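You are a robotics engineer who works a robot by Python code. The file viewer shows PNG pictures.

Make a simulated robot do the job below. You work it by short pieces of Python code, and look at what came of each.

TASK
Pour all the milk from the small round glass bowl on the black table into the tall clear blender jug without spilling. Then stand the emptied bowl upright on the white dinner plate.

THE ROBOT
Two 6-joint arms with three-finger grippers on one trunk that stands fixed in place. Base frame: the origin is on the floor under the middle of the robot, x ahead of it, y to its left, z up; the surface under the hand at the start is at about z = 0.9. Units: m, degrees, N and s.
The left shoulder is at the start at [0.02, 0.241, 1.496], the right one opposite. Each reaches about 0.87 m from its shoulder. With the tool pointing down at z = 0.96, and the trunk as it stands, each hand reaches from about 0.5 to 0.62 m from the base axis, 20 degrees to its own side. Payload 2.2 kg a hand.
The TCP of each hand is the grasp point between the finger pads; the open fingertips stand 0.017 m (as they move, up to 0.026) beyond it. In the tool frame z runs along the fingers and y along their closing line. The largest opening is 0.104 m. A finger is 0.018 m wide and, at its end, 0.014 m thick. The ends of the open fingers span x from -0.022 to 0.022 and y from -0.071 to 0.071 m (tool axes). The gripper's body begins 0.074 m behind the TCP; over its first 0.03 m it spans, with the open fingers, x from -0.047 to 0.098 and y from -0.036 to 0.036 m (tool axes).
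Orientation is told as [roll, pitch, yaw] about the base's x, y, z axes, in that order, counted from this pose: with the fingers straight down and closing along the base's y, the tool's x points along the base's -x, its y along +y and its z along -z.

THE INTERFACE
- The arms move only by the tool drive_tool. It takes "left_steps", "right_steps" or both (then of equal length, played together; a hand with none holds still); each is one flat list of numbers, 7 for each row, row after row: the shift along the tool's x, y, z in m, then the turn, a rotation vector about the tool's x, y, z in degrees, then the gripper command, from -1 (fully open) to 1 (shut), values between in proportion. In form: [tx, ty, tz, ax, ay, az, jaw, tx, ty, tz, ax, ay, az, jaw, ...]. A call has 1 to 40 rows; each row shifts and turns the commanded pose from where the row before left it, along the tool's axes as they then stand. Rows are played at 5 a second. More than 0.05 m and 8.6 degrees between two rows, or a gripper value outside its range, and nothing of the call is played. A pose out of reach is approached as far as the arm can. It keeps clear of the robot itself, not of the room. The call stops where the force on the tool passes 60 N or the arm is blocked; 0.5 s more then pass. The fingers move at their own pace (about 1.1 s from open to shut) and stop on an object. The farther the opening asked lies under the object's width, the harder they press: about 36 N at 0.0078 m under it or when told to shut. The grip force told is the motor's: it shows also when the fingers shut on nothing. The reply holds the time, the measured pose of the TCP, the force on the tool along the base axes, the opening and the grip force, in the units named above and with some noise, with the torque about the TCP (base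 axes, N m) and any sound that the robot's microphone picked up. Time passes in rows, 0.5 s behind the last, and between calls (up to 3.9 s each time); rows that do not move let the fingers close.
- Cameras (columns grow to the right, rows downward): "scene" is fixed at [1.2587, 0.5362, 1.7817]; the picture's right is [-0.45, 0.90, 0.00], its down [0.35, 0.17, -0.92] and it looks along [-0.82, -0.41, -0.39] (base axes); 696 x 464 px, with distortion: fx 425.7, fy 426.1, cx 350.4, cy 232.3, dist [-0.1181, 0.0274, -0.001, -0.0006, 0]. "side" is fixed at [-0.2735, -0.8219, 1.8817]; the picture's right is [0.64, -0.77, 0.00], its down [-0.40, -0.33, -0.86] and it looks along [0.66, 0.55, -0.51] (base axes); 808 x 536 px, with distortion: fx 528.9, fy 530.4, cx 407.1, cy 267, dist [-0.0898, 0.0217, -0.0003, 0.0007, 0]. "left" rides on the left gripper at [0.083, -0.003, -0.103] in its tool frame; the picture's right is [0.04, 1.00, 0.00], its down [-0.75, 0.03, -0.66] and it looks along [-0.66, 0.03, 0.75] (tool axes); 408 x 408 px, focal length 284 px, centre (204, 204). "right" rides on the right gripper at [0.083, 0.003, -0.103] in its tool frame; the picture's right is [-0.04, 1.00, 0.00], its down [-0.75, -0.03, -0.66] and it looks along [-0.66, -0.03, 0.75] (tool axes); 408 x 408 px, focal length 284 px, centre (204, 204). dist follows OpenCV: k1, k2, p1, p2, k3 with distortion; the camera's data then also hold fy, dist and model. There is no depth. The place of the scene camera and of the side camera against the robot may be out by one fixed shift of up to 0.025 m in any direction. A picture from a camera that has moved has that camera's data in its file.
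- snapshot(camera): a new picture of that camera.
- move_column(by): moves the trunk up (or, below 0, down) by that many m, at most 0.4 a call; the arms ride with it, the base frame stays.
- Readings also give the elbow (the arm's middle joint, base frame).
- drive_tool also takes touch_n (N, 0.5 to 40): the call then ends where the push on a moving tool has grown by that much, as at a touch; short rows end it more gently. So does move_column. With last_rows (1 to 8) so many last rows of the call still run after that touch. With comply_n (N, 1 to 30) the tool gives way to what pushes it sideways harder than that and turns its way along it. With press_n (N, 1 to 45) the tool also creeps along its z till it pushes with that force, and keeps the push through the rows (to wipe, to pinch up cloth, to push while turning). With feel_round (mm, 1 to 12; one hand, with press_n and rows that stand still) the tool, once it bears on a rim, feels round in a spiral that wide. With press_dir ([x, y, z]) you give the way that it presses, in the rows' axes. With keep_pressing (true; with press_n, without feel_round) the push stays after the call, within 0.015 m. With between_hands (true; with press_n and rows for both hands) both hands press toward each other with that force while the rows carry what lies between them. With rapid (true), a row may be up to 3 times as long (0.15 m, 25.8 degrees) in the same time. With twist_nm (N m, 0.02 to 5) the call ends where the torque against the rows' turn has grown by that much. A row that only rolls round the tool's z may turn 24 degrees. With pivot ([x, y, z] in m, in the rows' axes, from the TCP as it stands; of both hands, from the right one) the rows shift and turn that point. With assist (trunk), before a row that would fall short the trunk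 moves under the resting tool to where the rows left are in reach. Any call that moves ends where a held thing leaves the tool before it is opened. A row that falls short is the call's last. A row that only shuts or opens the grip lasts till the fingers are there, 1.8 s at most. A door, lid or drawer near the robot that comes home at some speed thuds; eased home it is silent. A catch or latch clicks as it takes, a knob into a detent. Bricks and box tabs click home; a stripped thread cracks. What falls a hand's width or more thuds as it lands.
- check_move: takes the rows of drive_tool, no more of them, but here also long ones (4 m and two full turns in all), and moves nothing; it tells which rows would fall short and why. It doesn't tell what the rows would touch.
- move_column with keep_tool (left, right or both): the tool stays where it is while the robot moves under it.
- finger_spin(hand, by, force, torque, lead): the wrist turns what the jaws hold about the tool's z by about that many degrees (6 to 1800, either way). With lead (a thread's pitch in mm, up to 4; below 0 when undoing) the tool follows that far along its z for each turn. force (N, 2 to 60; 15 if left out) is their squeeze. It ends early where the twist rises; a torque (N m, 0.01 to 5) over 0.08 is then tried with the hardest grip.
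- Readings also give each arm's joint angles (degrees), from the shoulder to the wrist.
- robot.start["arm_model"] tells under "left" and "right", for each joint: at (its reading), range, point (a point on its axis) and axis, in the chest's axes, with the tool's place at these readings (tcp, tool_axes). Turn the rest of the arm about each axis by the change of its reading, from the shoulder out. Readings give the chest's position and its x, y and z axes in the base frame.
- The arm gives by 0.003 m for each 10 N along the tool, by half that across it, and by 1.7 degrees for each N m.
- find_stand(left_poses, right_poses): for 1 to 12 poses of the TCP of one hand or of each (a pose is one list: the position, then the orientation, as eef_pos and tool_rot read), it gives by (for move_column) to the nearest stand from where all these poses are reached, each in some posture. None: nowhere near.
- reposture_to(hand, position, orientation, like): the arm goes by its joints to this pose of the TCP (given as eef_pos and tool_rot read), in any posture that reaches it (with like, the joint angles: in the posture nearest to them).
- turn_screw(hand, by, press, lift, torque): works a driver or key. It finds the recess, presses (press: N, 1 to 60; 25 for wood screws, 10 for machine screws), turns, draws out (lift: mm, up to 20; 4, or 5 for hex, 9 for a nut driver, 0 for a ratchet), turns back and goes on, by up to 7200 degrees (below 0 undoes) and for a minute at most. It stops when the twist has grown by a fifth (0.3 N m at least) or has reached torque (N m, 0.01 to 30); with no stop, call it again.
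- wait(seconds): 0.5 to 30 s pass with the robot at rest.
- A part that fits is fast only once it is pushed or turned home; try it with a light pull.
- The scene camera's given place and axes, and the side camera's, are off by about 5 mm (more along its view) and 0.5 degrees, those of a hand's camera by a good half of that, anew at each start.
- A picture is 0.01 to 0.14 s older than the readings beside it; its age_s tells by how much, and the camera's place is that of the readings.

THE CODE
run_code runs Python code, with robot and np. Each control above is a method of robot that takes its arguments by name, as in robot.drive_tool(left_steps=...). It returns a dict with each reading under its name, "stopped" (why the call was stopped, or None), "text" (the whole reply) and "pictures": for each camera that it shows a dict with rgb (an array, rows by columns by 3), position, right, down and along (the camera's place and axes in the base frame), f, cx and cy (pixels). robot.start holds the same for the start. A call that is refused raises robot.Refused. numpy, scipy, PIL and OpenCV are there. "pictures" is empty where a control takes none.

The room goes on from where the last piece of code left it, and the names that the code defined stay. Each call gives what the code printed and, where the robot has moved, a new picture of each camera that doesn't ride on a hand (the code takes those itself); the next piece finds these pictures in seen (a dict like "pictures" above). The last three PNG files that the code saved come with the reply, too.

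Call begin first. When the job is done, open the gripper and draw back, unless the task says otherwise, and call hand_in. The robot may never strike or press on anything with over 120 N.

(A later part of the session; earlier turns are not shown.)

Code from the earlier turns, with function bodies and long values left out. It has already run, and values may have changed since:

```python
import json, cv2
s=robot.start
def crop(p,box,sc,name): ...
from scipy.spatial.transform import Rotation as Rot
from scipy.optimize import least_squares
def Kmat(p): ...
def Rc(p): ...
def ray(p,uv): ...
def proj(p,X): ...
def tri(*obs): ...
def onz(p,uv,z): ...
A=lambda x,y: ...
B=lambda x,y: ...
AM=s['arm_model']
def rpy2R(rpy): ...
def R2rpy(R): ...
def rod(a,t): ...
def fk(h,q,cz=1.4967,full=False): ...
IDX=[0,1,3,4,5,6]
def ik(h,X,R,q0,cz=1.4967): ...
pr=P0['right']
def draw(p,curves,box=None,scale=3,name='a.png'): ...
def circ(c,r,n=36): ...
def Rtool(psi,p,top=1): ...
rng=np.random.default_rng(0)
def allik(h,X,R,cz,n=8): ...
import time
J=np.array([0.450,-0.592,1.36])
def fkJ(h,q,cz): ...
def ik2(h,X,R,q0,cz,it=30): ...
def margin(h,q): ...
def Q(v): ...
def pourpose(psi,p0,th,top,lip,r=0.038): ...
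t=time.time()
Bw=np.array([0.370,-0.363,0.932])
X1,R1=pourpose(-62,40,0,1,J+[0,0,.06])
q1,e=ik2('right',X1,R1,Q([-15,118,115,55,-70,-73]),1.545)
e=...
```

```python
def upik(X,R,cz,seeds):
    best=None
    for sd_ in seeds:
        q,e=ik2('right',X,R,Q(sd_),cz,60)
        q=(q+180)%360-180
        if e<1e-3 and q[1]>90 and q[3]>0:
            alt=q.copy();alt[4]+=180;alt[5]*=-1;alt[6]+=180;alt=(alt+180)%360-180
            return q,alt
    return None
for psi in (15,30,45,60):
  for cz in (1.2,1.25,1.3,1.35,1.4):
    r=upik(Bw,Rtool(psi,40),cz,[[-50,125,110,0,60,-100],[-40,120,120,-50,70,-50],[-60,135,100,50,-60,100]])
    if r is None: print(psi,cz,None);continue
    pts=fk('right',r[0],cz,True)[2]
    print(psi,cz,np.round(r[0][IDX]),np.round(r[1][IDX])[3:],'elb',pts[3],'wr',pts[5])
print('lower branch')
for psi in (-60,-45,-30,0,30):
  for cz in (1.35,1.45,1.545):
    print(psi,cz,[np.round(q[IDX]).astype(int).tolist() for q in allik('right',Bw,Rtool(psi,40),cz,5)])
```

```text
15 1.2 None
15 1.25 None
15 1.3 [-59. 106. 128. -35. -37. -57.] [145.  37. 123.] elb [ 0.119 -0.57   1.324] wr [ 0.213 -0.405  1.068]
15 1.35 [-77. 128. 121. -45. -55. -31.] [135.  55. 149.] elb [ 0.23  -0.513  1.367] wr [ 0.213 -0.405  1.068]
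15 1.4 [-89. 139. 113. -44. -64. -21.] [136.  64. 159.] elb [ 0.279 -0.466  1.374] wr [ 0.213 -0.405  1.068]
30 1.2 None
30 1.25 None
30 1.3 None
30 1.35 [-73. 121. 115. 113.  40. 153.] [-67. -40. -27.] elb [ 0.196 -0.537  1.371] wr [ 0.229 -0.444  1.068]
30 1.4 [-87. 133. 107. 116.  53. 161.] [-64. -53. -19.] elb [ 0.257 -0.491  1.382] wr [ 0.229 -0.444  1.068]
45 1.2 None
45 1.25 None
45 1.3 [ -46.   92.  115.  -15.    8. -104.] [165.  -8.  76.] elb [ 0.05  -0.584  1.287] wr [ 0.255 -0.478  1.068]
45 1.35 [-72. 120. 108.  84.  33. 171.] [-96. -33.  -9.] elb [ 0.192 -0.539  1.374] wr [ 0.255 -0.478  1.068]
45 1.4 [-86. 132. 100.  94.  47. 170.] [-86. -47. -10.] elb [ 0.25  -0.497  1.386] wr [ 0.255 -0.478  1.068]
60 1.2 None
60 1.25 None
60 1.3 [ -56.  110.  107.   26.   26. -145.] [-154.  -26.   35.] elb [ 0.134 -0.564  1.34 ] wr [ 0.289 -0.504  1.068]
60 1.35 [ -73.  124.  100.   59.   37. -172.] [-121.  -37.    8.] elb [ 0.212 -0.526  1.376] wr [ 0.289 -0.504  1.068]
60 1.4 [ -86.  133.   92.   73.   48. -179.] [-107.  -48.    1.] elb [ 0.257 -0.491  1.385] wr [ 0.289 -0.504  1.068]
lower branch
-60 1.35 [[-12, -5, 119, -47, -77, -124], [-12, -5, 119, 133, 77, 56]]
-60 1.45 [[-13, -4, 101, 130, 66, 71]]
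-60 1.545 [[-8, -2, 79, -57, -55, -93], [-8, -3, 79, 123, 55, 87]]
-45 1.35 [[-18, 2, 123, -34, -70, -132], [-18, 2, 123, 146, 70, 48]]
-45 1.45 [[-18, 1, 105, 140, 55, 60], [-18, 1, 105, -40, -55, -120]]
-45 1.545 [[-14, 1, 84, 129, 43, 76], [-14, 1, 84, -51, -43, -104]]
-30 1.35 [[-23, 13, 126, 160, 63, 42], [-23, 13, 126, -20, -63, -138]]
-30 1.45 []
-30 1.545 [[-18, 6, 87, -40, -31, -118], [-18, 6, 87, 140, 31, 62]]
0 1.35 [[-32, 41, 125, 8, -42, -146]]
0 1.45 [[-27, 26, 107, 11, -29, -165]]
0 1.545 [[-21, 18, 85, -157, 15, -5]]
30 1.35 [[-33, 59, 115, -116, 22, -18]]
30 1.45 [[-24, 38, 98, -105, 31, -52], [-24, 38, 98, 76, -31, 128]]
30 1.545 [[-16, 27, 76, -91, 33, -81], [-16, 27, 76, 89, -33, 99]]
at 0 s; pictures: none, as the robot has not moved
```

```python
from scipy.spatial.transform import Slerp
ST={'r':s}
def upd(r): ST['r']=r;return r
def pose(h='right'):
    r=ST['r'];return np.array(r[h+'_eef_pos']),rpy2R(r[h+'_tool_rot'])
def joints(h='right'): return np.array(ST['r'][h+'_joint angles'],float)
def cz(): return ST['r']['chest position'][2]
def jawv(g): return float(np.clip(1-2*g/0.104,-1,1))
JAW={'right':-1,'left':-1}
def rows(h,poses,jaw=None,start=None):
    X,R=start or pose(h);out=[]
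    for X2,R2 in poses:
        out+=list(R.T@(X2-X))+list(Rot.from_matrix(R.T@R2).as_rotvec(degrees=True))+[JAW[h] if jaw is None else jaw]
        X,R=X2,R2
    return [float(v) for v in out]
def ease(n): 
    t=np.arange(1,n+1)/n;return t*t*(3-2*t)
def interp(a,b,n=None,v=0.03,w=6,smooth=True):
    d=np.linalg.norm(b[0]-a[0]);rv=Rot.from_matrix(a[1].T@b[1]).as_rotvec()
    if n is None: n=max(2,int(np.ceil((1.5 if smooth else 1)*max(d/v,np.degrees(np.linalg.norm(rv))/w))))
    fs=ease(n) if smooth else np.arange(1,n+1)/n
    return [(a[0]+(b[0]-a[0])*f,a[1]@Rot.from_rotvec(rv*f).as_matrix()) for f in fs]
def sim(h,poses,q=None,c=None,verbose=0):
    q=joints(h) if q is None else q;c=c or cz();mm=999;em=0;dm=0
    for i,(X,R) in enumerate(poses):
        q2,e=ik2(h,X,R,q,c);dm=max(dm,np.abs(q2-q).max());q=q2;mm=min(mm,margin(h,q));em=max(em,e)
        if verbose and i%verbose==0: print('   ',i,X,np.round(q[IDX]),round(e,4))
    print('sim n=%d margin %.1f err %.4f maxstep %.1f end'%(len(poses),mm,em,dm),np.round(q[IDX]))
    return q
def rep(h='right'):
    r=ST['r'];print(h,'t',r['time_s'],'pos',r[h+'_eef_pos'],'rot',r[h+'_tool_rot'],'F',r[h+'_force'],'T',r[h+'_ft_torque'],'gap',r[h+'_finger_gap'],'gf',r[h+'_grasp_force'],'q',r[h+'_joint angles'],'stopped',r['stopped'])
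    ex=[l for l in r['text'].split('\n') if not l.startswith(('left_','right_','time_s','trunk travel','chest'))]
    if ex: print('  ',ex)
def go(h,poses,jaw=None,**kw):
    if jaw is not None: JAW[h]=jaw
    rw=rows(h,poses)
    for i in range(0,len(rw),280):
        r=upd(robot.drive_tool(**{h+'_steps':rw[i:i+280]},**kw))
        if r['stopped']: break
    rep(h);return r
def chk(h,poses):
    r=robot.check_move(**{h+'_steps':rows(h,poses)[:280]});print(r['text'])
def snap(c): 
    r=robot.snapshot(camera=c);return r['pictures'][c]
upd(robot.move_column(by=0.05));rep();print(ST['r']['chest position'],ST['r']['trunk travel left (down, up)'])
tg=(np.array([0.45,-0.59,1.52]),Rtool(-150,100))
ps=interp(pose(),tg);sim('right',ps);chk('right',ps)
```

```text
right t 1.2 pos [0.3409, -0.4513, 1.6706] rot [-0.1, 0.1, 0.0] F [0.6, -0.2, 0.4] T [-0.01, -0.02, -0.01] gap 0.1039 gf 0.0 q [4.7, 145.6, 0.0, 90.1, 145.6, -94.7, 0.0] stopped None
[0.0004, 0.0, 1.5467] [-0.738, 0.003]
sim n=12 margin 1.6 err 0.0000 maxstep 6.0 end [-18. 129.  71. 139. -77. -46.]
every row is in reach
at 1 s; pictures: scene, side
```

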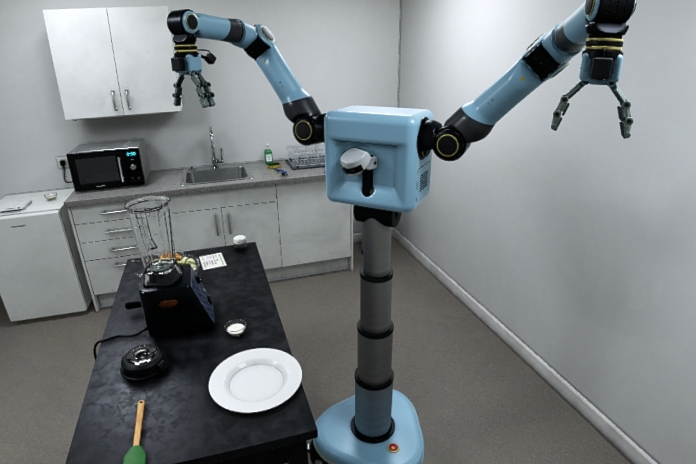

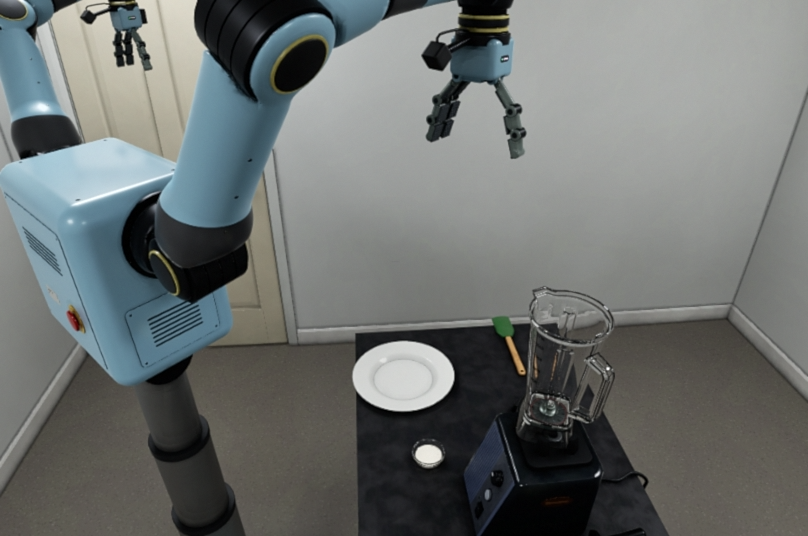

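```python
go('right',ps)
V=[snap('right')]
for tg in [(np.array([0.45,-0.59,1.48]),Rtool(-100,100)),(np.array([0.445,-0.575,1.48]),Rtool(-62,45))]:
    ps=interp(pose(),tg);sim('right',ps);chk('right',ps)
    go('right',ps);V.append(snap('right'))
for p,n in zip(V,'abc'): draw(p,[circ(J,0.07)],None,2,n+'.png')
```

```text
right t 4.1 pos [0.4506, -0.5893, 1.5212] rot [0.1, -10.0, 29.9] F [0.5, 1.1, -0.4] T [-0.02, 0.05, 0.02] gap 0.1039 gf 0.1 q [-18.2, 129.1, 0.0, 71.5, 139.4, -76.9, -45.6] stopped None
   ["right joints allow a turn about the tool's z of: [210.0, -120.0]"]
sim n=13 margin 16.6 err 0.0001 maxstep 6.4 end [ -29.  130.   65.  147.  -81. -101.]
every row is in reach
right t 7.1 pos [0.4503, -0.5912, 1.4786] rot [-0.2, -10.2, 80.3] F [0.2, 0.8, 0.1] T [0.0, 0.02, -0.03] gap 0.1039 gf 0.1 q [-28.6, 130.2, 0.0, 64.8, 147.1, -80.6, -101.4] stopped None
   ["right joints allow a turn about the tool's z of: [270.0, -70.0]"]
sim n=17 margin 16.3 err 0.0000 maxstep 6.9 end [-10. 126. 113.  71. -69. -79.]
every row is in reach
right t 10.6 pos [0.4462, -0.5746, 1.479] rot [0.1, 45.0, 117.8] F [-0.1, 0.1, 0.7] T [0.03, -0.01, -0.01] gap 0.1039 gf 0.0 q [-10.5, 126.2, 0.0, 112.9, 71.4, -68.5, -78.3] stopped None
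   ["right joints allow a turn about the tool's z of: [250.0, -90.0]"]
at 11 s; pictures: scene, side, a.png, b.png, c.png
```

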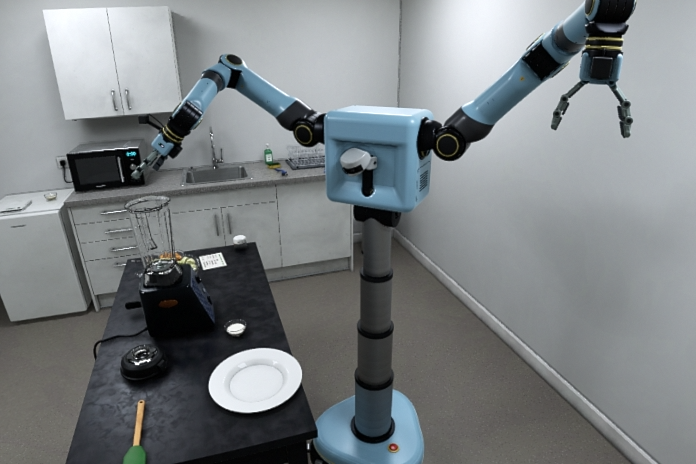

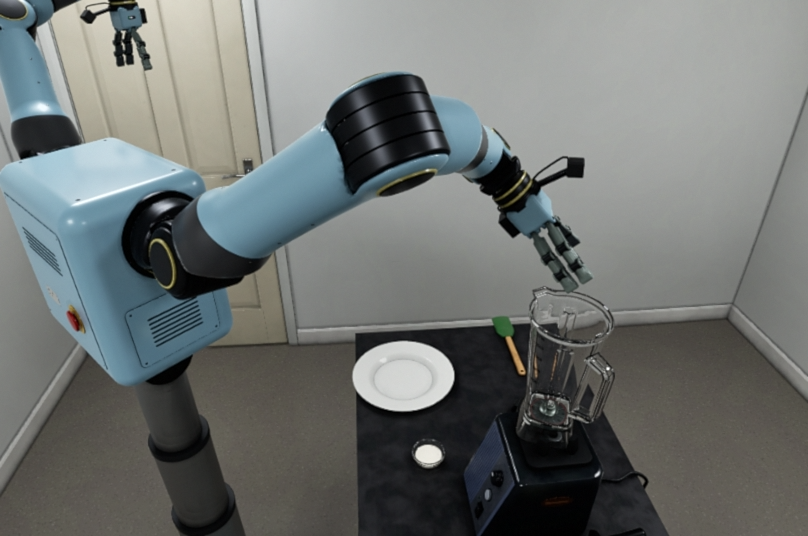

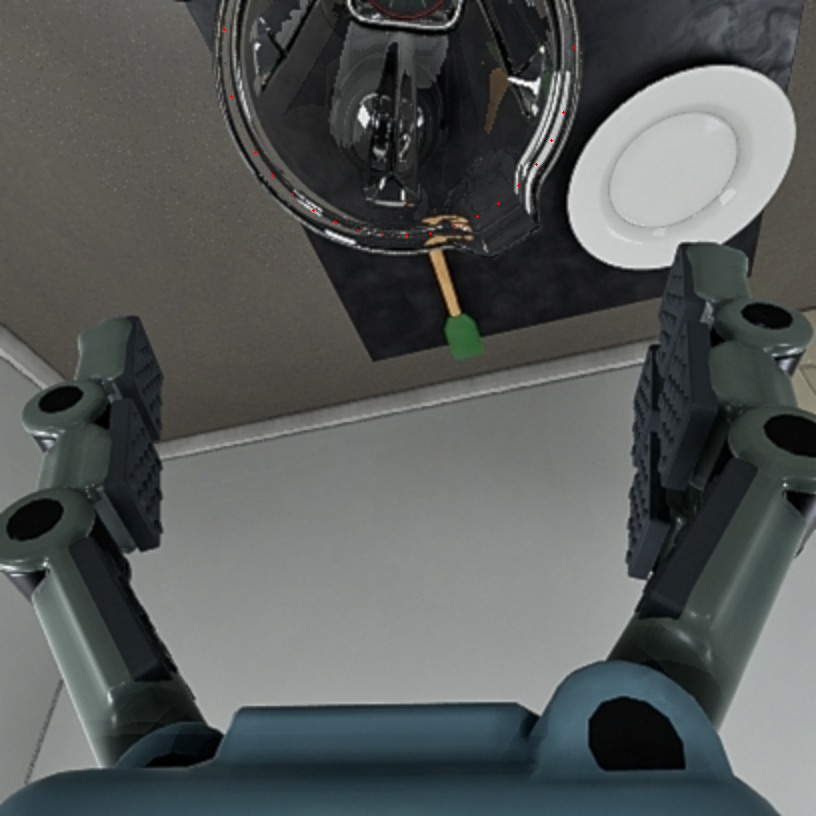

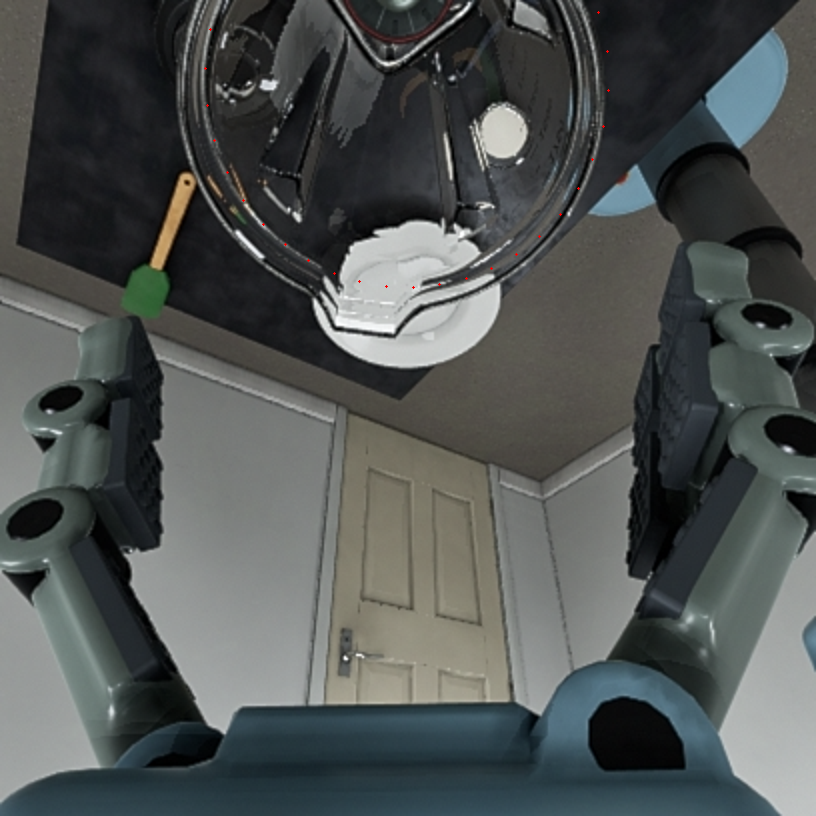

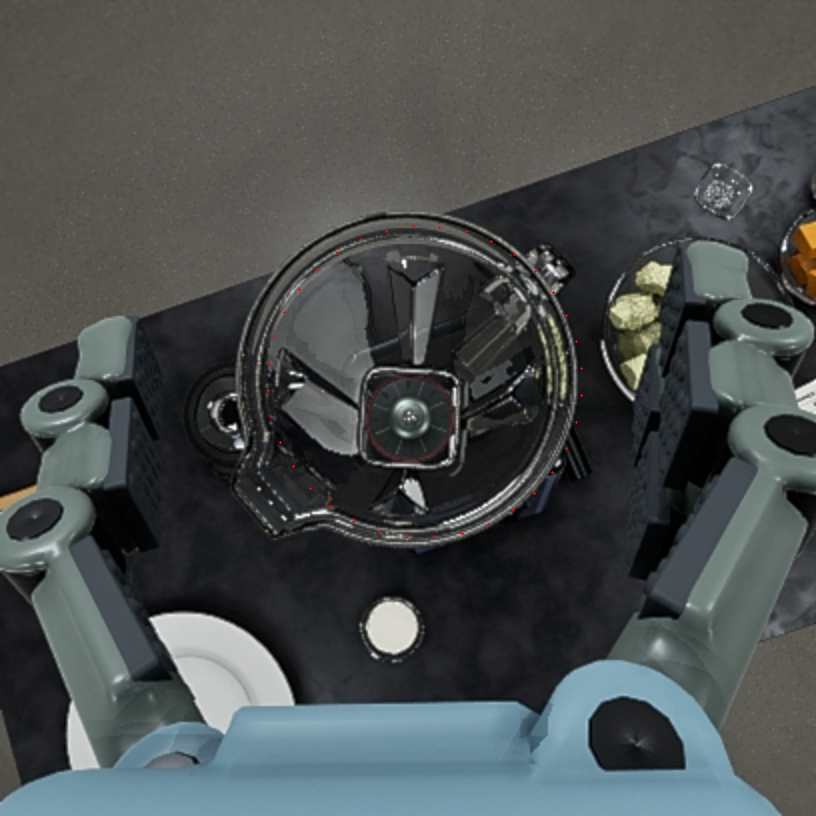

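```python
def fitcirc(obs,x0):
    def f(x):
        out=[]
        for p,pts in obs:
            for uv in pts:
                X=onz(p,uv,x[2]);out.append(np.linalg.norm(X[:2]-x[:2])-x[3])
        return np.array(out)
    r=least_squares(f,x0);return r.x,np.abs(r.fun).max(),r.fun.std()
h2=lambda L,k=2,o=(0,0):[((x+.5)/k-.5+o[0],(y+.5)/k-.5+o[1]) for x,y in L]
obs=[(V[2],h2([(400,212),(237,375),(578,385),(410,547),(290,255),(530,498)])),
(V[0],h2([(215,60),(581,60),(262,182),(390,254),(570,130),(330,243)])),
(V[1],h2([(177,90),(604,100),(245,255),(560,230),(200,190),(500,280)])),
(pr,h2([(163,400),(350,562),(280,283),(220,515)],3))]
xj,_,_=res=fitcirc(obs,[.45,-.59,1.36,.075]);print(res)
J=xj[:3].copy()
print('blade',tri((V[2],(204.5,208.5)),(pr,(140,90))))
print('bowl milk',tri((V[2],(392/2,627/2)),(pr,(728/3,52/3)),(V[1],(503/2,131/2))))
print('plate',tri((V[0],(673/2,170/2)),(pr,(951/3,250/3))))
for p,n in zip(V,'abc'): draw(p,[circ(J,xj[3]),circ(J,0.063)],None,2,n+'.png')
```

```text
(array([ 0.455, -0.59 ,  1.367,  0.074]), np.float64(0.0044979337158687765), np.float64(0.0019815075958064497))
blade (array([ 0.456, -0.585,  1.14 ]), [np.float64(0.003057300701554277), np.float64(0.003057300701554378)])
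bowl milk (array([ 0.377, -0.354,  0.897]), [np.float64(0.005517223719254059), np.float64(0.006471482864221872), np.float64(0.007319371157105702)])
plate (array([ 0.537, -0.143,  0.899]), [np.float64(0.00035030670616513287), np.float64(0.0003503067061651929)])
at 11 s; pictures: a.png, b.png, c.png
```

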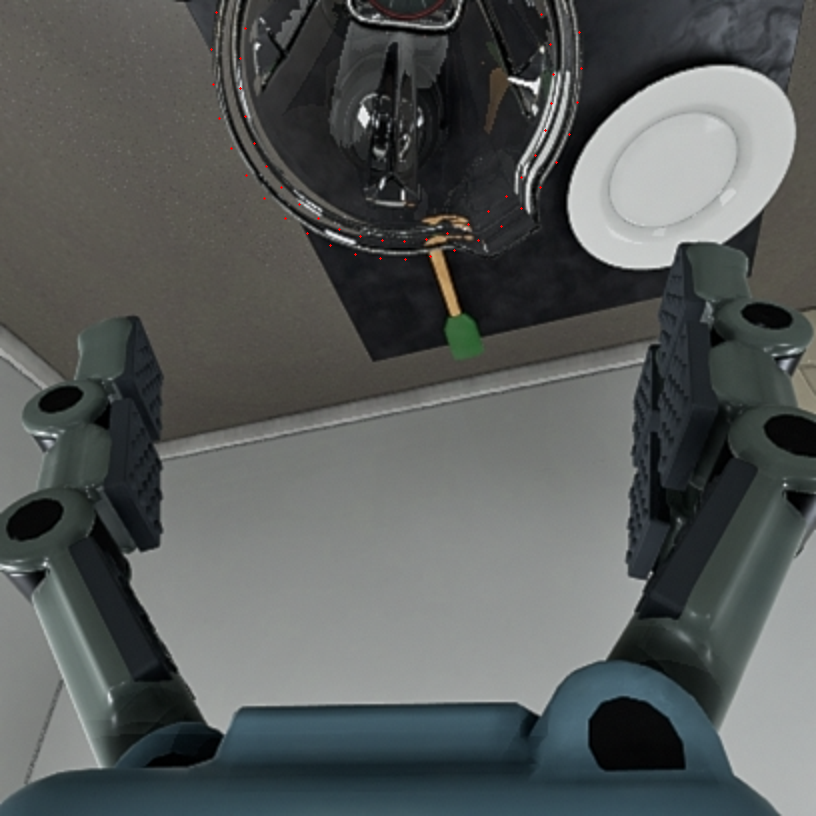

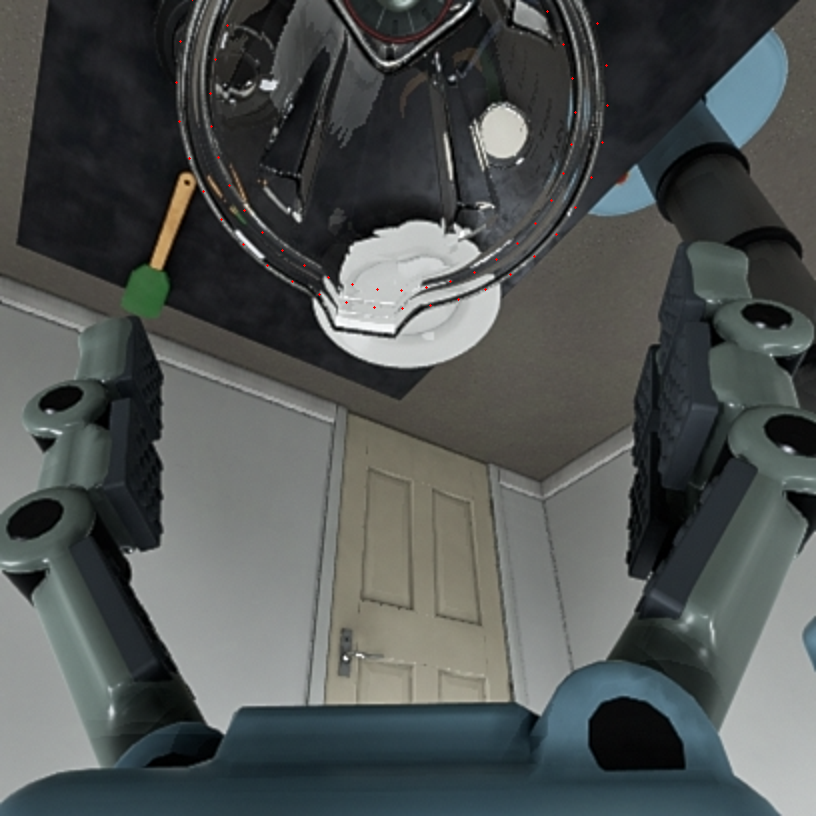

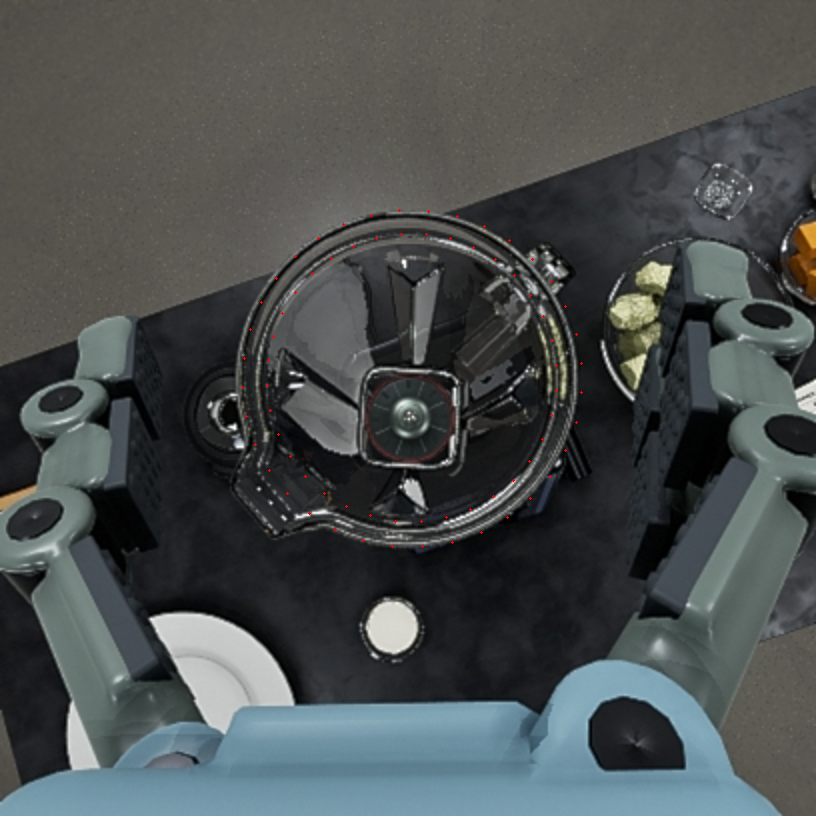

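```python
C=cz()
for z in (1.1,1.2,1.3,1.38,1.44):
    best=[]
    for x,y in [(0.372,-0.36),(0.42,-0.36),(0.47,-0.38),(0.52,-0.40),(0.42,-0.41),(0.36,-0.43),(0.56,-0.43)]:
        line=[]
        for psi in (-45,-30,-15,0,20):
            q,e=ik2('right',np.array([x,y,z]),Rtool(psi,40),Q([0,20,120,-20,-80,-125]),C,40)
            line.append('%3d(%d,%d,%d)'%(margin('right',q),q[3],q[5],q[6]) if e<1e-3 and q[1]<90 else '  --  ')
        print(z,x,y,' '.join(line))
print()
for psi in (-62,-55,-50,-45):
    for X in ([0.44,-0.56,1.45],[0.445,-0.575,1.45]):
        ql,e=ik2('right',np.array(X),Rtool(psi,40),Q([22,62,115,21,-107,-118]),C,60)
        qu,e2=ik2('right',np.array(X),Rtool(psi,40),Q([-15,118,115,55,-70,-73]),C,60)
        print(psi,X,np.round(ql[IDX]),round(e,4),np.round(qu[IDX]),round(e2,4))
```

```text
1.1 0.372 -0.36  24(118,-65,-129)  22(121,-57,-137)  22(121,-49,-143)  18(120,-38,-153) -11(114,-27,-183)
1.1 0.42 -0.36  23(111,-66,-130)  28(115,-58,-140)  22(116,-51,-149)   9(114,-42,-162) -21(108,-35,-193)
1.1 0.47 -0.38  27(103,-66,-129)  31(106,-58,-140)  19(107,-51,-152)   3(106,-43,-168) -30(99,-39,-202)
1.1 0.52 -0.4  30(93,-65,-129)  30(97,-57,-141)  15(98,-49,-156)  -3(96,-43,-175) -38(89,-43,-210)
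1.1 0.42 -0.41  33(110,-67,-126)  30(113,-58,-133)  29(113,-47,-142)  14(110,-35,-157) -27(103,-28,-199)
1.1 0.36 -0.43  25(118,-67,-118)  24(119,-55,-122)  25(118,-42,-124)  28(115,-27,-130) -15(108,-10,-187)
1.1 0.56 -0.43  33(83,-62,-129)  28(87,-54,-143)  11(88,-47,-160) -10(86,-42,-182) -47(77,-45,-219)
1.2 0.372 -0.36  10(133,-81,-140)   7(136,-76,-140)   6(137,-66,-135)   8(135,-49,-126)   --  
1.2 0.42 -0.36  18(125,-82,-141)  14(129,-77,-144)  13(130,-68,-145)  14(129,-54,-146)   8(123,-34,-163)
1.2 0.47 -0.38  26(117,-82,-139)  23(120,-76,-144)  21(122,-67,-148)  15(120,-56,-156) -10(113,-43,-182)
1.2 0.52 -0.4  32(107,-80,-137)  26(111,-74,-145)  18(112,-66,-153)   6(110,-56,-165) -21(102,-50,-193)
1.2 0.42 -0.41  18(125,-84,-132)  16(127,-75,-132)  16(127,-61,-130)  19(124,-41,-129)   --  
1.2 0.36 -0.43  10(133,-85,-119)   8(135,-72,-111)   --     --     --  
1.2 0.56 -0.43  35(97,-77,-136)  25(101,-70,-146)  14(102,-62,-157)   0(99,-55,-172) -31(91,-53,-203)
1.3 0.372 -0.36   0(144,-101,-152)  -4(148,-99,-141)  -4(148,-80,-116)   --     --  
1.3 0.42 -0.36   8(135,-99,-152)   4(139,-98,-148)   2(141,-86,-137)   4(139,-57,-120)   --  
1.3 0.47 -0.38  15(126,-99,-147)  13(130,-95,-147)  12(131,-84,-144)  14(129,-65,-144)  10(122,-37,-161)
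1.3 0.52 -0.4  19(115,-95,-145)  23(119,-91,-148)  20(120,-81,-151)  14(118,-68,-157)  -9(111,-56,-181)
1.3 0.42 -0.41   9(134,-103,-137)   6(137,-92,-127)   6(137,-65,-105)   --     --  
1.3 0.36 -0.43   0(144,-104,-114)   --     --     --     --  
1.3 0.56 -0.43  23(106,-91,-143)  22(110,-86,-149)  16(110,-77,-155)   5(108,-67,-166) -20(99,-61,-192)
1.38 0.372 -0.36  -4(148,-118,-164)  -8(152,-119,-141)   --     --     --  
1.38 0.42 -0.36   0(139,-114,-162)   0(143,-115,-151)  -1(145,-98,-132)   --     --  
1.38 0.47 -0.38   2(129,-112,-155)   5(133,-109,-150)   9(134,-96,-142)  11(132,-70,-138)   --  
1.38 0.52 -0.4   7(118,-107,-151)  11(123,-103,-151)  19(124,-93,-150)  17(121,-78,-154)  -4(114,-62,-176)
1.38 0.42 -0.41  -3(138,-118,-142)   2(141,-105,-125)   --     --     --  
1.38 0.36 -0.43  -4(148,-117,-109)   --     --     --     --  
1.38 0.56 -0.43  12(109,-102,-149)  17(113,-97,-152)  16(113,-89,-155)   7(111,-77,-164) -15(102,-70,-187)
1.44 0.372 -0.36 -14(148,-129,-175) -18(152,-133,-144)   --     --     --  
1.44 0.42 -0.36  -8(139,-123,-170) -12(143,-127,-155)  -1(145,-109,-132)   --     --  
1.44 0.47 -0.38  -5(129,-120,-161)  -5(133,-120,-153)   8(134,-106,-143)  11(132,-79,-140)   --  
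1.44 0.52 -0.4   0(118,-114,-157)   2(123,-112,-155)  11(124,-103,-152)  16(121,-87,-155)  -2(114,-71,-174)
1.44 0.42 -0.41 -13(138,-128,-149)   0(141,-115,-127)   --     --     --  
1.44 0.36 -0.43 -12(148,-127,-112)   --     --     --     --  
1.44 0.56 -0.43   5(109,-109,-153)   9(113,-105,-155)  14(113,-97,-157)   7(111,-86,-164) -13(102,-78,-185)

-62 [0.44, -0.56, 1.45] [  28.   54.  119.   13. -117. -122.] 0.0001 [-15. 126. 119.  61. -71. -67.] 0.0
-62 [0.445, -0.575, 1.45] [  28.   56.  117.   15. -115. -122.] 0.0 [-15. 124. 117.  60. -70. -70.] 0.0
-55 [0.44, -0.56, 1.45] [  22.   65.  121.   26. -109. -117.] 0.0 [ -9. 115. 121.  55. -73. -77.] 0.0
-55 [0.445, -0.575, 1.45] [  22.   67.  119.   28. -106. -116.] 0.0 [ -8. 113. 119.  54. -73. -80.] 0.0
-50 [0.44, -0.56, 1.45] [  16.   76.  122.   37.  -98. -110.] 0.0 [ -2. 104. 122.  50. -78. -89.] 0.0
-50 [0.445, -0.575, 1.45] [  14.   79.  120.   38.  -94. -109.] 0.0 [ -0. 101. 120.  49. -78. -93.] 0.0
-45 [0.44, -0.56, 1.45] [   5.   93.  123.   47.  -83. -100.] 0.0303 [  10.   87.  123.   46.  -87. -105.] 0.0309
-45 [0.445, -0.575, 1.45] [ -6. 111. 120.  56. -67. -90.] 0.0181 [ -6. 111. 120.  56. -67. -90.] 0.0181
at 11 s; pictures: none, as the robot has not moved
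```

```python
SW=(np.array([0.445,-0.575,1.455]),Rtool(-50.5,40))
ps=interp(pose(),SW,n=10);qu=sim('right',ps);chk('right',ps)
ql,e=ik2('right',*SW,Q([14,79,120,38,-94,-109]),C,60);print(ql,e)
for f in np.linspace(0,1,5):
    X,R=fk('right',qu*(1-f)+ql*f,C);print(X-SW[0],Rot.from_matrix(R@SW[1].T).as_rotvec(degrees=True))
go('right',ps)
r=upd(robot.reposture_to(hand='right',position=SW[0].tolist(),orientation=R2rpy(SW[1]).tolist(),like=ql.tolist()));rep()
```

```text
sim n=10 margin 20.8 err 0.0001 maxstep 3.6 end [ -1. 103. 119.  51. -77. -91.]
every row is in reach
[  16.496   76.809    0.     119.444   37.165  -96.868 -111.451] 6.975587148666752e-07
[0. 0. 0.] [-0.    -0.001 -0.003]
[-0.002 -0.006  0.002] [-0.527 -0.345 -0.192]
[-0.003 -0.008  0.002] [-0.704 -0.456 -0.308]
[-0.002 -0.006  0.001] [-0.526 -0.337 -0.271]
[0. 0. 0.] [-0.  0.  0.]
right t 13.0 pos [0.4433, -0.5759, 1.4576] rot [0.2, 49.9, 129.7] F [0.6, 0.3, 0.0] T [-0.02, -0.02, 0.03] gap 0.1039 gf 0.1 q [0.4, 101.9, 0.0, 119.7, 50.5, -78.6, -92.6] stopped None
   ["right joints allow a turn about the tool's z of: [260.0, -80.0]"]
right t 14.4 pos [0.4449, -0.5744, 1.455] rot [0.3, 50.0, 129.9] F [0.4, -0.2, 0.3] T [0.02, 0.0, 0.0] gap 0.1039 gf 0.1 q [15.8, 78.1, 0.0, 119.5, 38.0, -96.0, -110.8] stopped None
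at 14 s; pictures: scene, side
```

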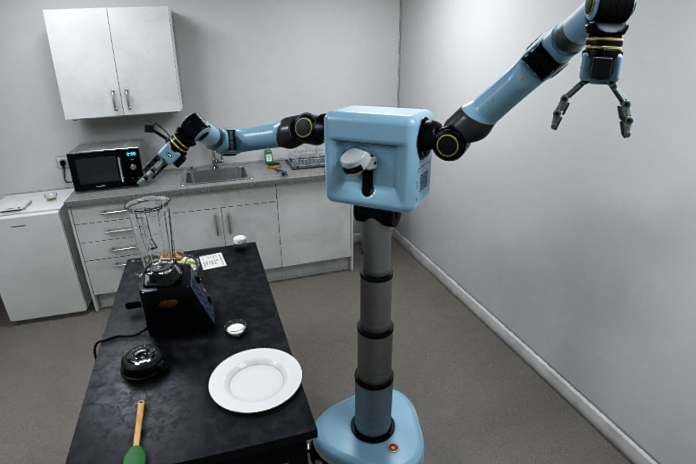

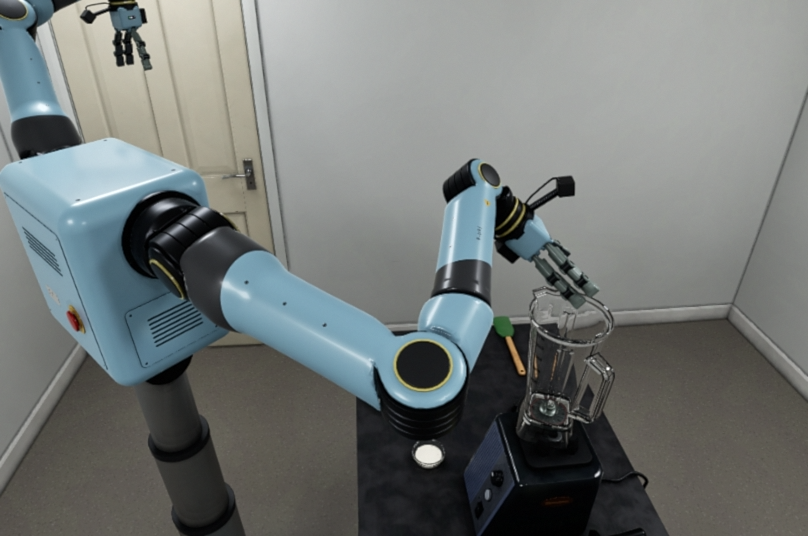

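```python
from scipy.interpolate import CubicSpline,PchipInterpolator
def spline(wps,n,p=40):
    W=np.array(wps,float)
    d=np.r_[0,np.cumsum(np.sqrt((np.diff(W[:,:3],axis=0)**2).sum(1)+(np.diff(W[:,3])*0.003)**2))]
    cs=CubicSpline(d/d[-1],W,bc_type='natural')
    return [(w[:3],Rtool(w[3],w[4] if len(w)>4 else p)) for w in cs(ease(n))]
CARRY=[(0.385,-0.36,1.07,-42),(0.44,-0.365,1.2,-28),(0.49,-0.38,1.3,-16),(0.505,-0.39,1.39,-10),(0.505,-0.42,1.452,-14),(0.48,-0.495,1.457,-31),(0.445,-0.575,1.455,-50.5)]
ps=spline(CARRY[::-1],40);sim('right',ps,verbose=3);chk('right',ps)
```

```text
0 [ 0.445 -0.574  1.455] [  17.   77.  120.   37.  -97. -112.] 0.0001
    3 [ 0.451 -0.562  1.454] [  18.   74.  120.   37.  -97. -114.] 0.0
    6 [ 0.462 -0.538  1.454] [  20.   70.  122.   36.  -97. -120.] 0.0
    9 [ 0.478 -0.501  1.456] [  24.   63.  123.   35.  -98. -129.] 0.0
    12 [ 0.496 -0.452  1.462] [  29.   54.  124.   35. -100. -141.] 0.0
    15 [ 0.507 -0.408  1.437] [  27.   47.  126.   34.  -97. -148.] 0.0
    18 [ 0.503 -0.386  1.368] [  16.   42.  128.   26.  -90. -149.] 0.0
    21 [ 0.49  -0.38   1.301] [   7.   33.  128.   13.  -86. -149.] 0.0
    24 [ 0.464 -0.372  1.243] [  -2.   23.  128.   -2.  -81. -147.] 0.0
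    27 [ 0.435 -0.364  1.19 ] [  -9.   14.  126.  -14.  -75. -145.] 0.0
    30 [ 0.413 -0.361  1.143] [ -14.    8.  122.  -23.  -68. -140.] 0.0
    33 [ 0.398 -0.36   1.104] [ -16.    5.  117.  -29.  -63. -134.] 0.0
    36 [ 0.388 -0.36   1.079] [ -17.    3.  114.  -34.  -60. -130.] 0.0
    39 [ 0.385 -0.36   1.07 ] [ -17.    2.  112.  -35.  -60. -128.] 0.0
sim n=40 margin 15.4 err 0.0001 maxstep 4.8 end [ -17.    2.  112.  -35.  -60. -128.]
every row is in reach
at 14 s; pictures: scene, side
```

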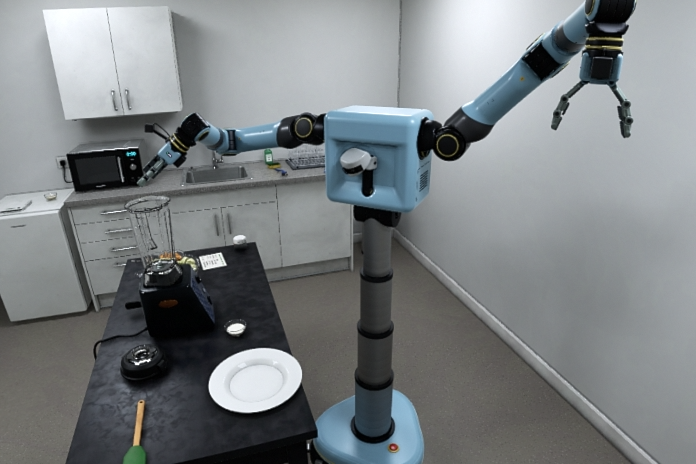

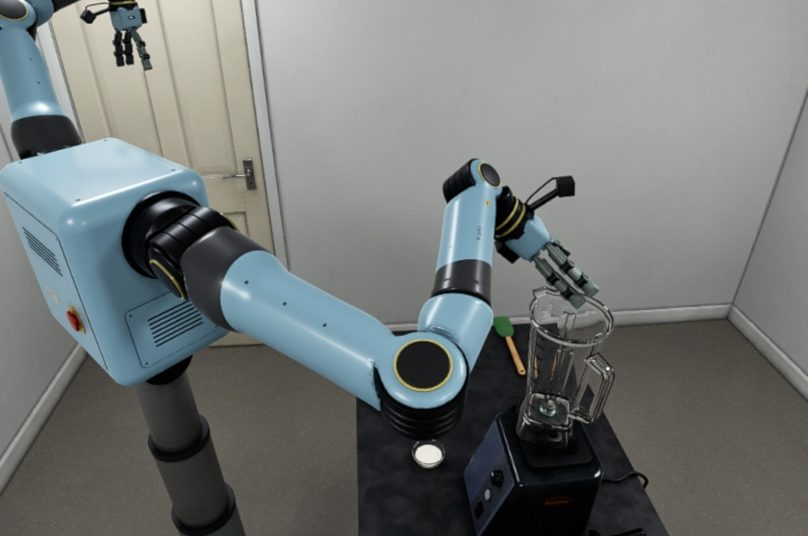

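```python
print('spout',tri((V[2],(255/2,512/2)),(V[1],(366/2,332/2)),(pr,(494/3,490/3))))
CARRY=[(0.385,-0.355,1.07,-42),(0.44,-0.355,1.2,-27),(0.49,-0.36,1.3,-14),(0.505,-0.37,1.39,-8),(0.505,-0.41,1.455,-13),(0.48,-0.495,1.458,-31),(0.445,-0.575,1.455,-50.5)]
ps=spline(CARRY[::-1],40);sim('right',ps);chk('right',ps)
go('right',ps)
W=[snap('right')]
draw(W[0],[circ([0.372,-0.36,0.93],0.038)],None,2,'a.png');
```

```text
spout (array([ 0.485, -0.513,  1.374]), [np.float64(0.004105570964642484), np.float64(0.001027864160460292), np.float64(0.004675882983115326)])
sim n=40 margin 13.9 err 0.0001 maxstep 4.8 end [ -17.    1.  112.  -36.  -59. -129.]
every row is in reach
right t 22.8 pos [0.3875, -0.3545, 1.0695] rot [-0.4, 50.3, 137.5] F [-0.5, 0.5, 0.3] T [0.01, 0.03, 0.02] gap 0.1039 gf 0.0 q [-17.2, 0.9, 0.0, 112.0, -36.3, -59.1, -128.2] stopped None
   ["right joints allow a turn about the tool's z of: [300.0, -40.0]"]
at 23 s; pictures: scene, side, a.png
```

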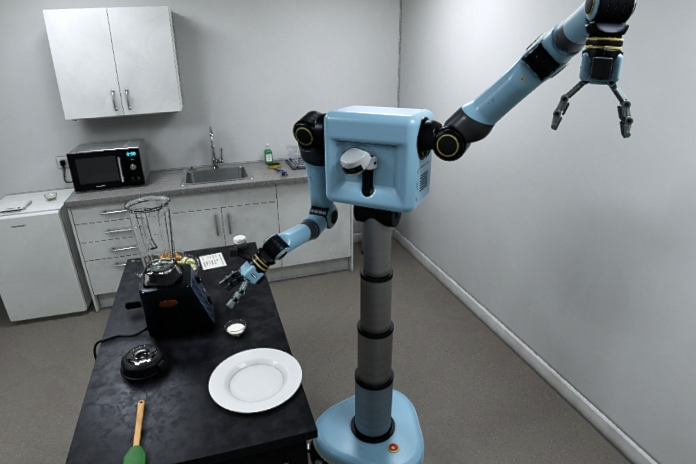

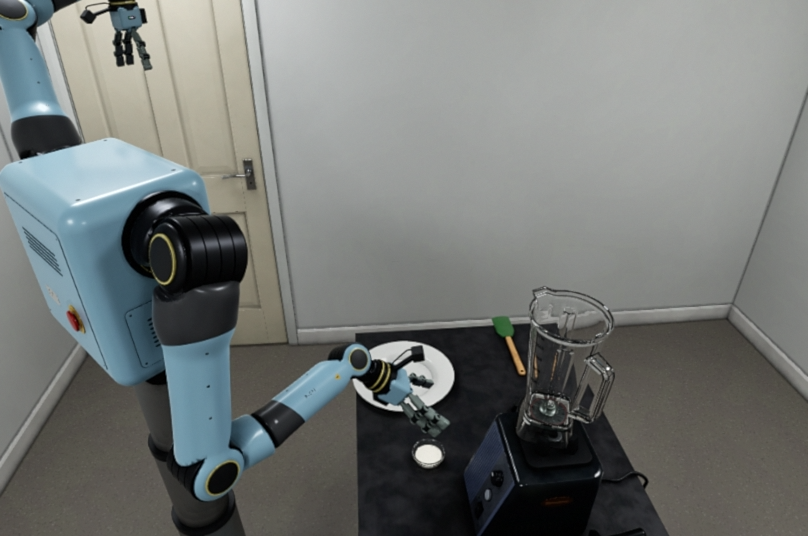

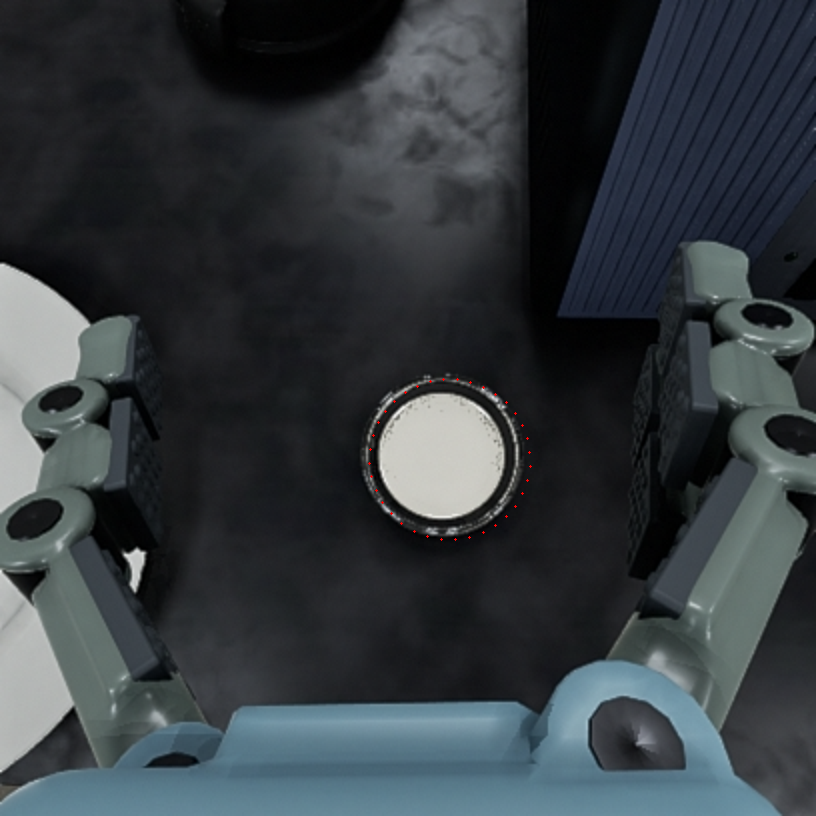

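```python
for tg in [(np.array([0.47,-0.36,0.99]),Rtool(-20,75)),(np.array([0.44,-0.34,1.05]),Rtool(-25,45)),(np.array([0.27,-0.30,1.0]),Rtool(-30,28))]:
    ps=interp(pose(),tg);q=sim('right',ps);chk('right',ps);print(fk('right',q,C,True)[2][[3,5]])
```

```text
sim n=11 margin 10.5 err 0.0001 maxstep 6.6 end [   9.   14.   81.    9.  -76. -162.]
every row is in reach
[[ 0.102 -0.323  1.222]
 [ 0.418 -0.341  1.196]]
sim n=5 margin 24.6 err 0.0000 maxstep 6.0 end [ -11.    7.  105.  -16.  -55. -147.]
every row is in reach
[[-0.014 -0.283  1.207]
 [ 0.304 -0.277  1.201]]
sim n=8 margin 16.3 err 0.0001 maxstep 10.3 end [-38.  -7. 104. -82. -25. -91.]
every row is in reach
[[-0.167 -0.201  1.26 ]
 [ 0.108 -0.206  1.1  ]]
at 23 s; pictures: scene, side
```

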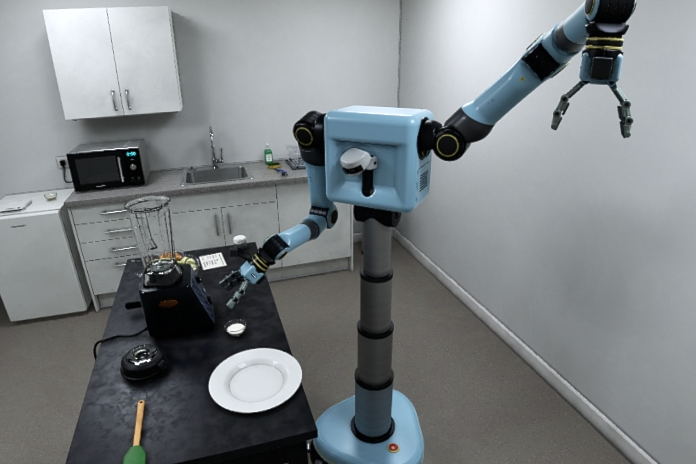

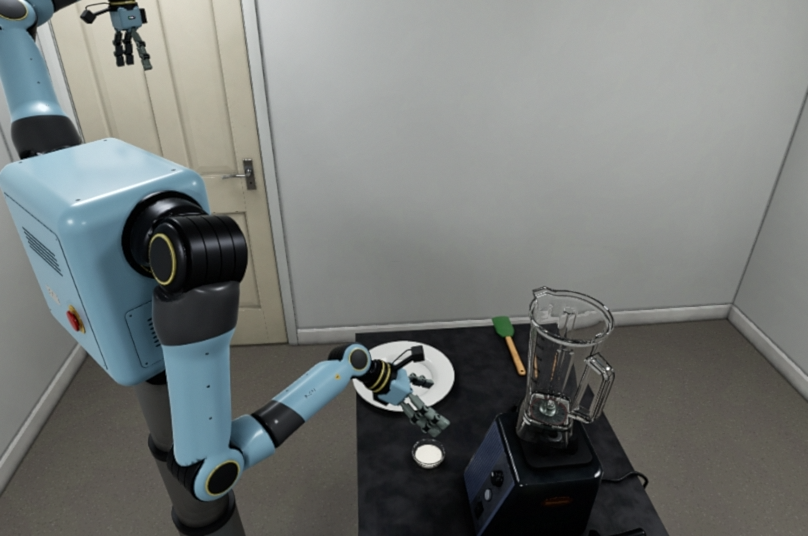

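```python
for tg in [(np.array([0.285,-0.31,0.985]),Rtool(-30,26)),(np.array([0.374,-0.357,0.99]),Rtool(-42,40))]:
    ps=interp(pose(),tg,n=14);sim('right',ps)
    go('right',ps);W.append(snap('right'))
Bc=np.array([0.3745,-0.357,0.93])
def around(p,X,hw=70,scale=6,name='a.png',curves=[]):
    u=proj(p,X)[0];x,y=int(u[0]),int(u[1]);box=(x-hw,y-hw,x+hw,y+hw)
    draw(p,curves,box,scale,name);print(name,box);return box
bx=[around(p,Bc,75,6,n+'.png') for p,n in zip(W,'abc')]
```

```text
sim n=14 margin 18.4 err 0.0001 maxstep 6.9 end [-35.  -5.  98. -89. -26. -82.]
right t 26.1 pos [0.2842, -0.3093, 0.9873] rot [0.0, 63.5, 150.1] F [0.1, 0.1, 0.4] T [-0.03, 0.0, 0.04] gap 0.1039 gf 0.1 q [-35.0, -4.6, 0.0, 99.0, -86.5, -26.0, -84.5] stopped None
   ["right joints allow a turn about the tool's z of: [250.0, -90.0]"]
sim n=14 margin 18.4 err 0.0001 maxstep 5.4 end [ -17.    1.   98.  -43.  -48. -117.]
right t 29.3 pos [0.3748, -0.3574, 0.9897] rot [0.1, 50.1, 138.2] F [0.7, 0.5, -1.1] T [0.02, 0.01, -0.02] gap 0.1039 gf 0.0 q [-17.5, 1.4, 0.0, 97.7, -42.5, -48.0, -117.2] stopped None
   ["right joints allow a turn about the tool's z of: [290.0, -50.0]"]
a.png (145, 153, 295, 303)
b.png (123, 32, 273, 182)
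c.png (129, 136, 279, 286)
at 29 s; pictures: scene, side, a.png, b.png, c.png
```

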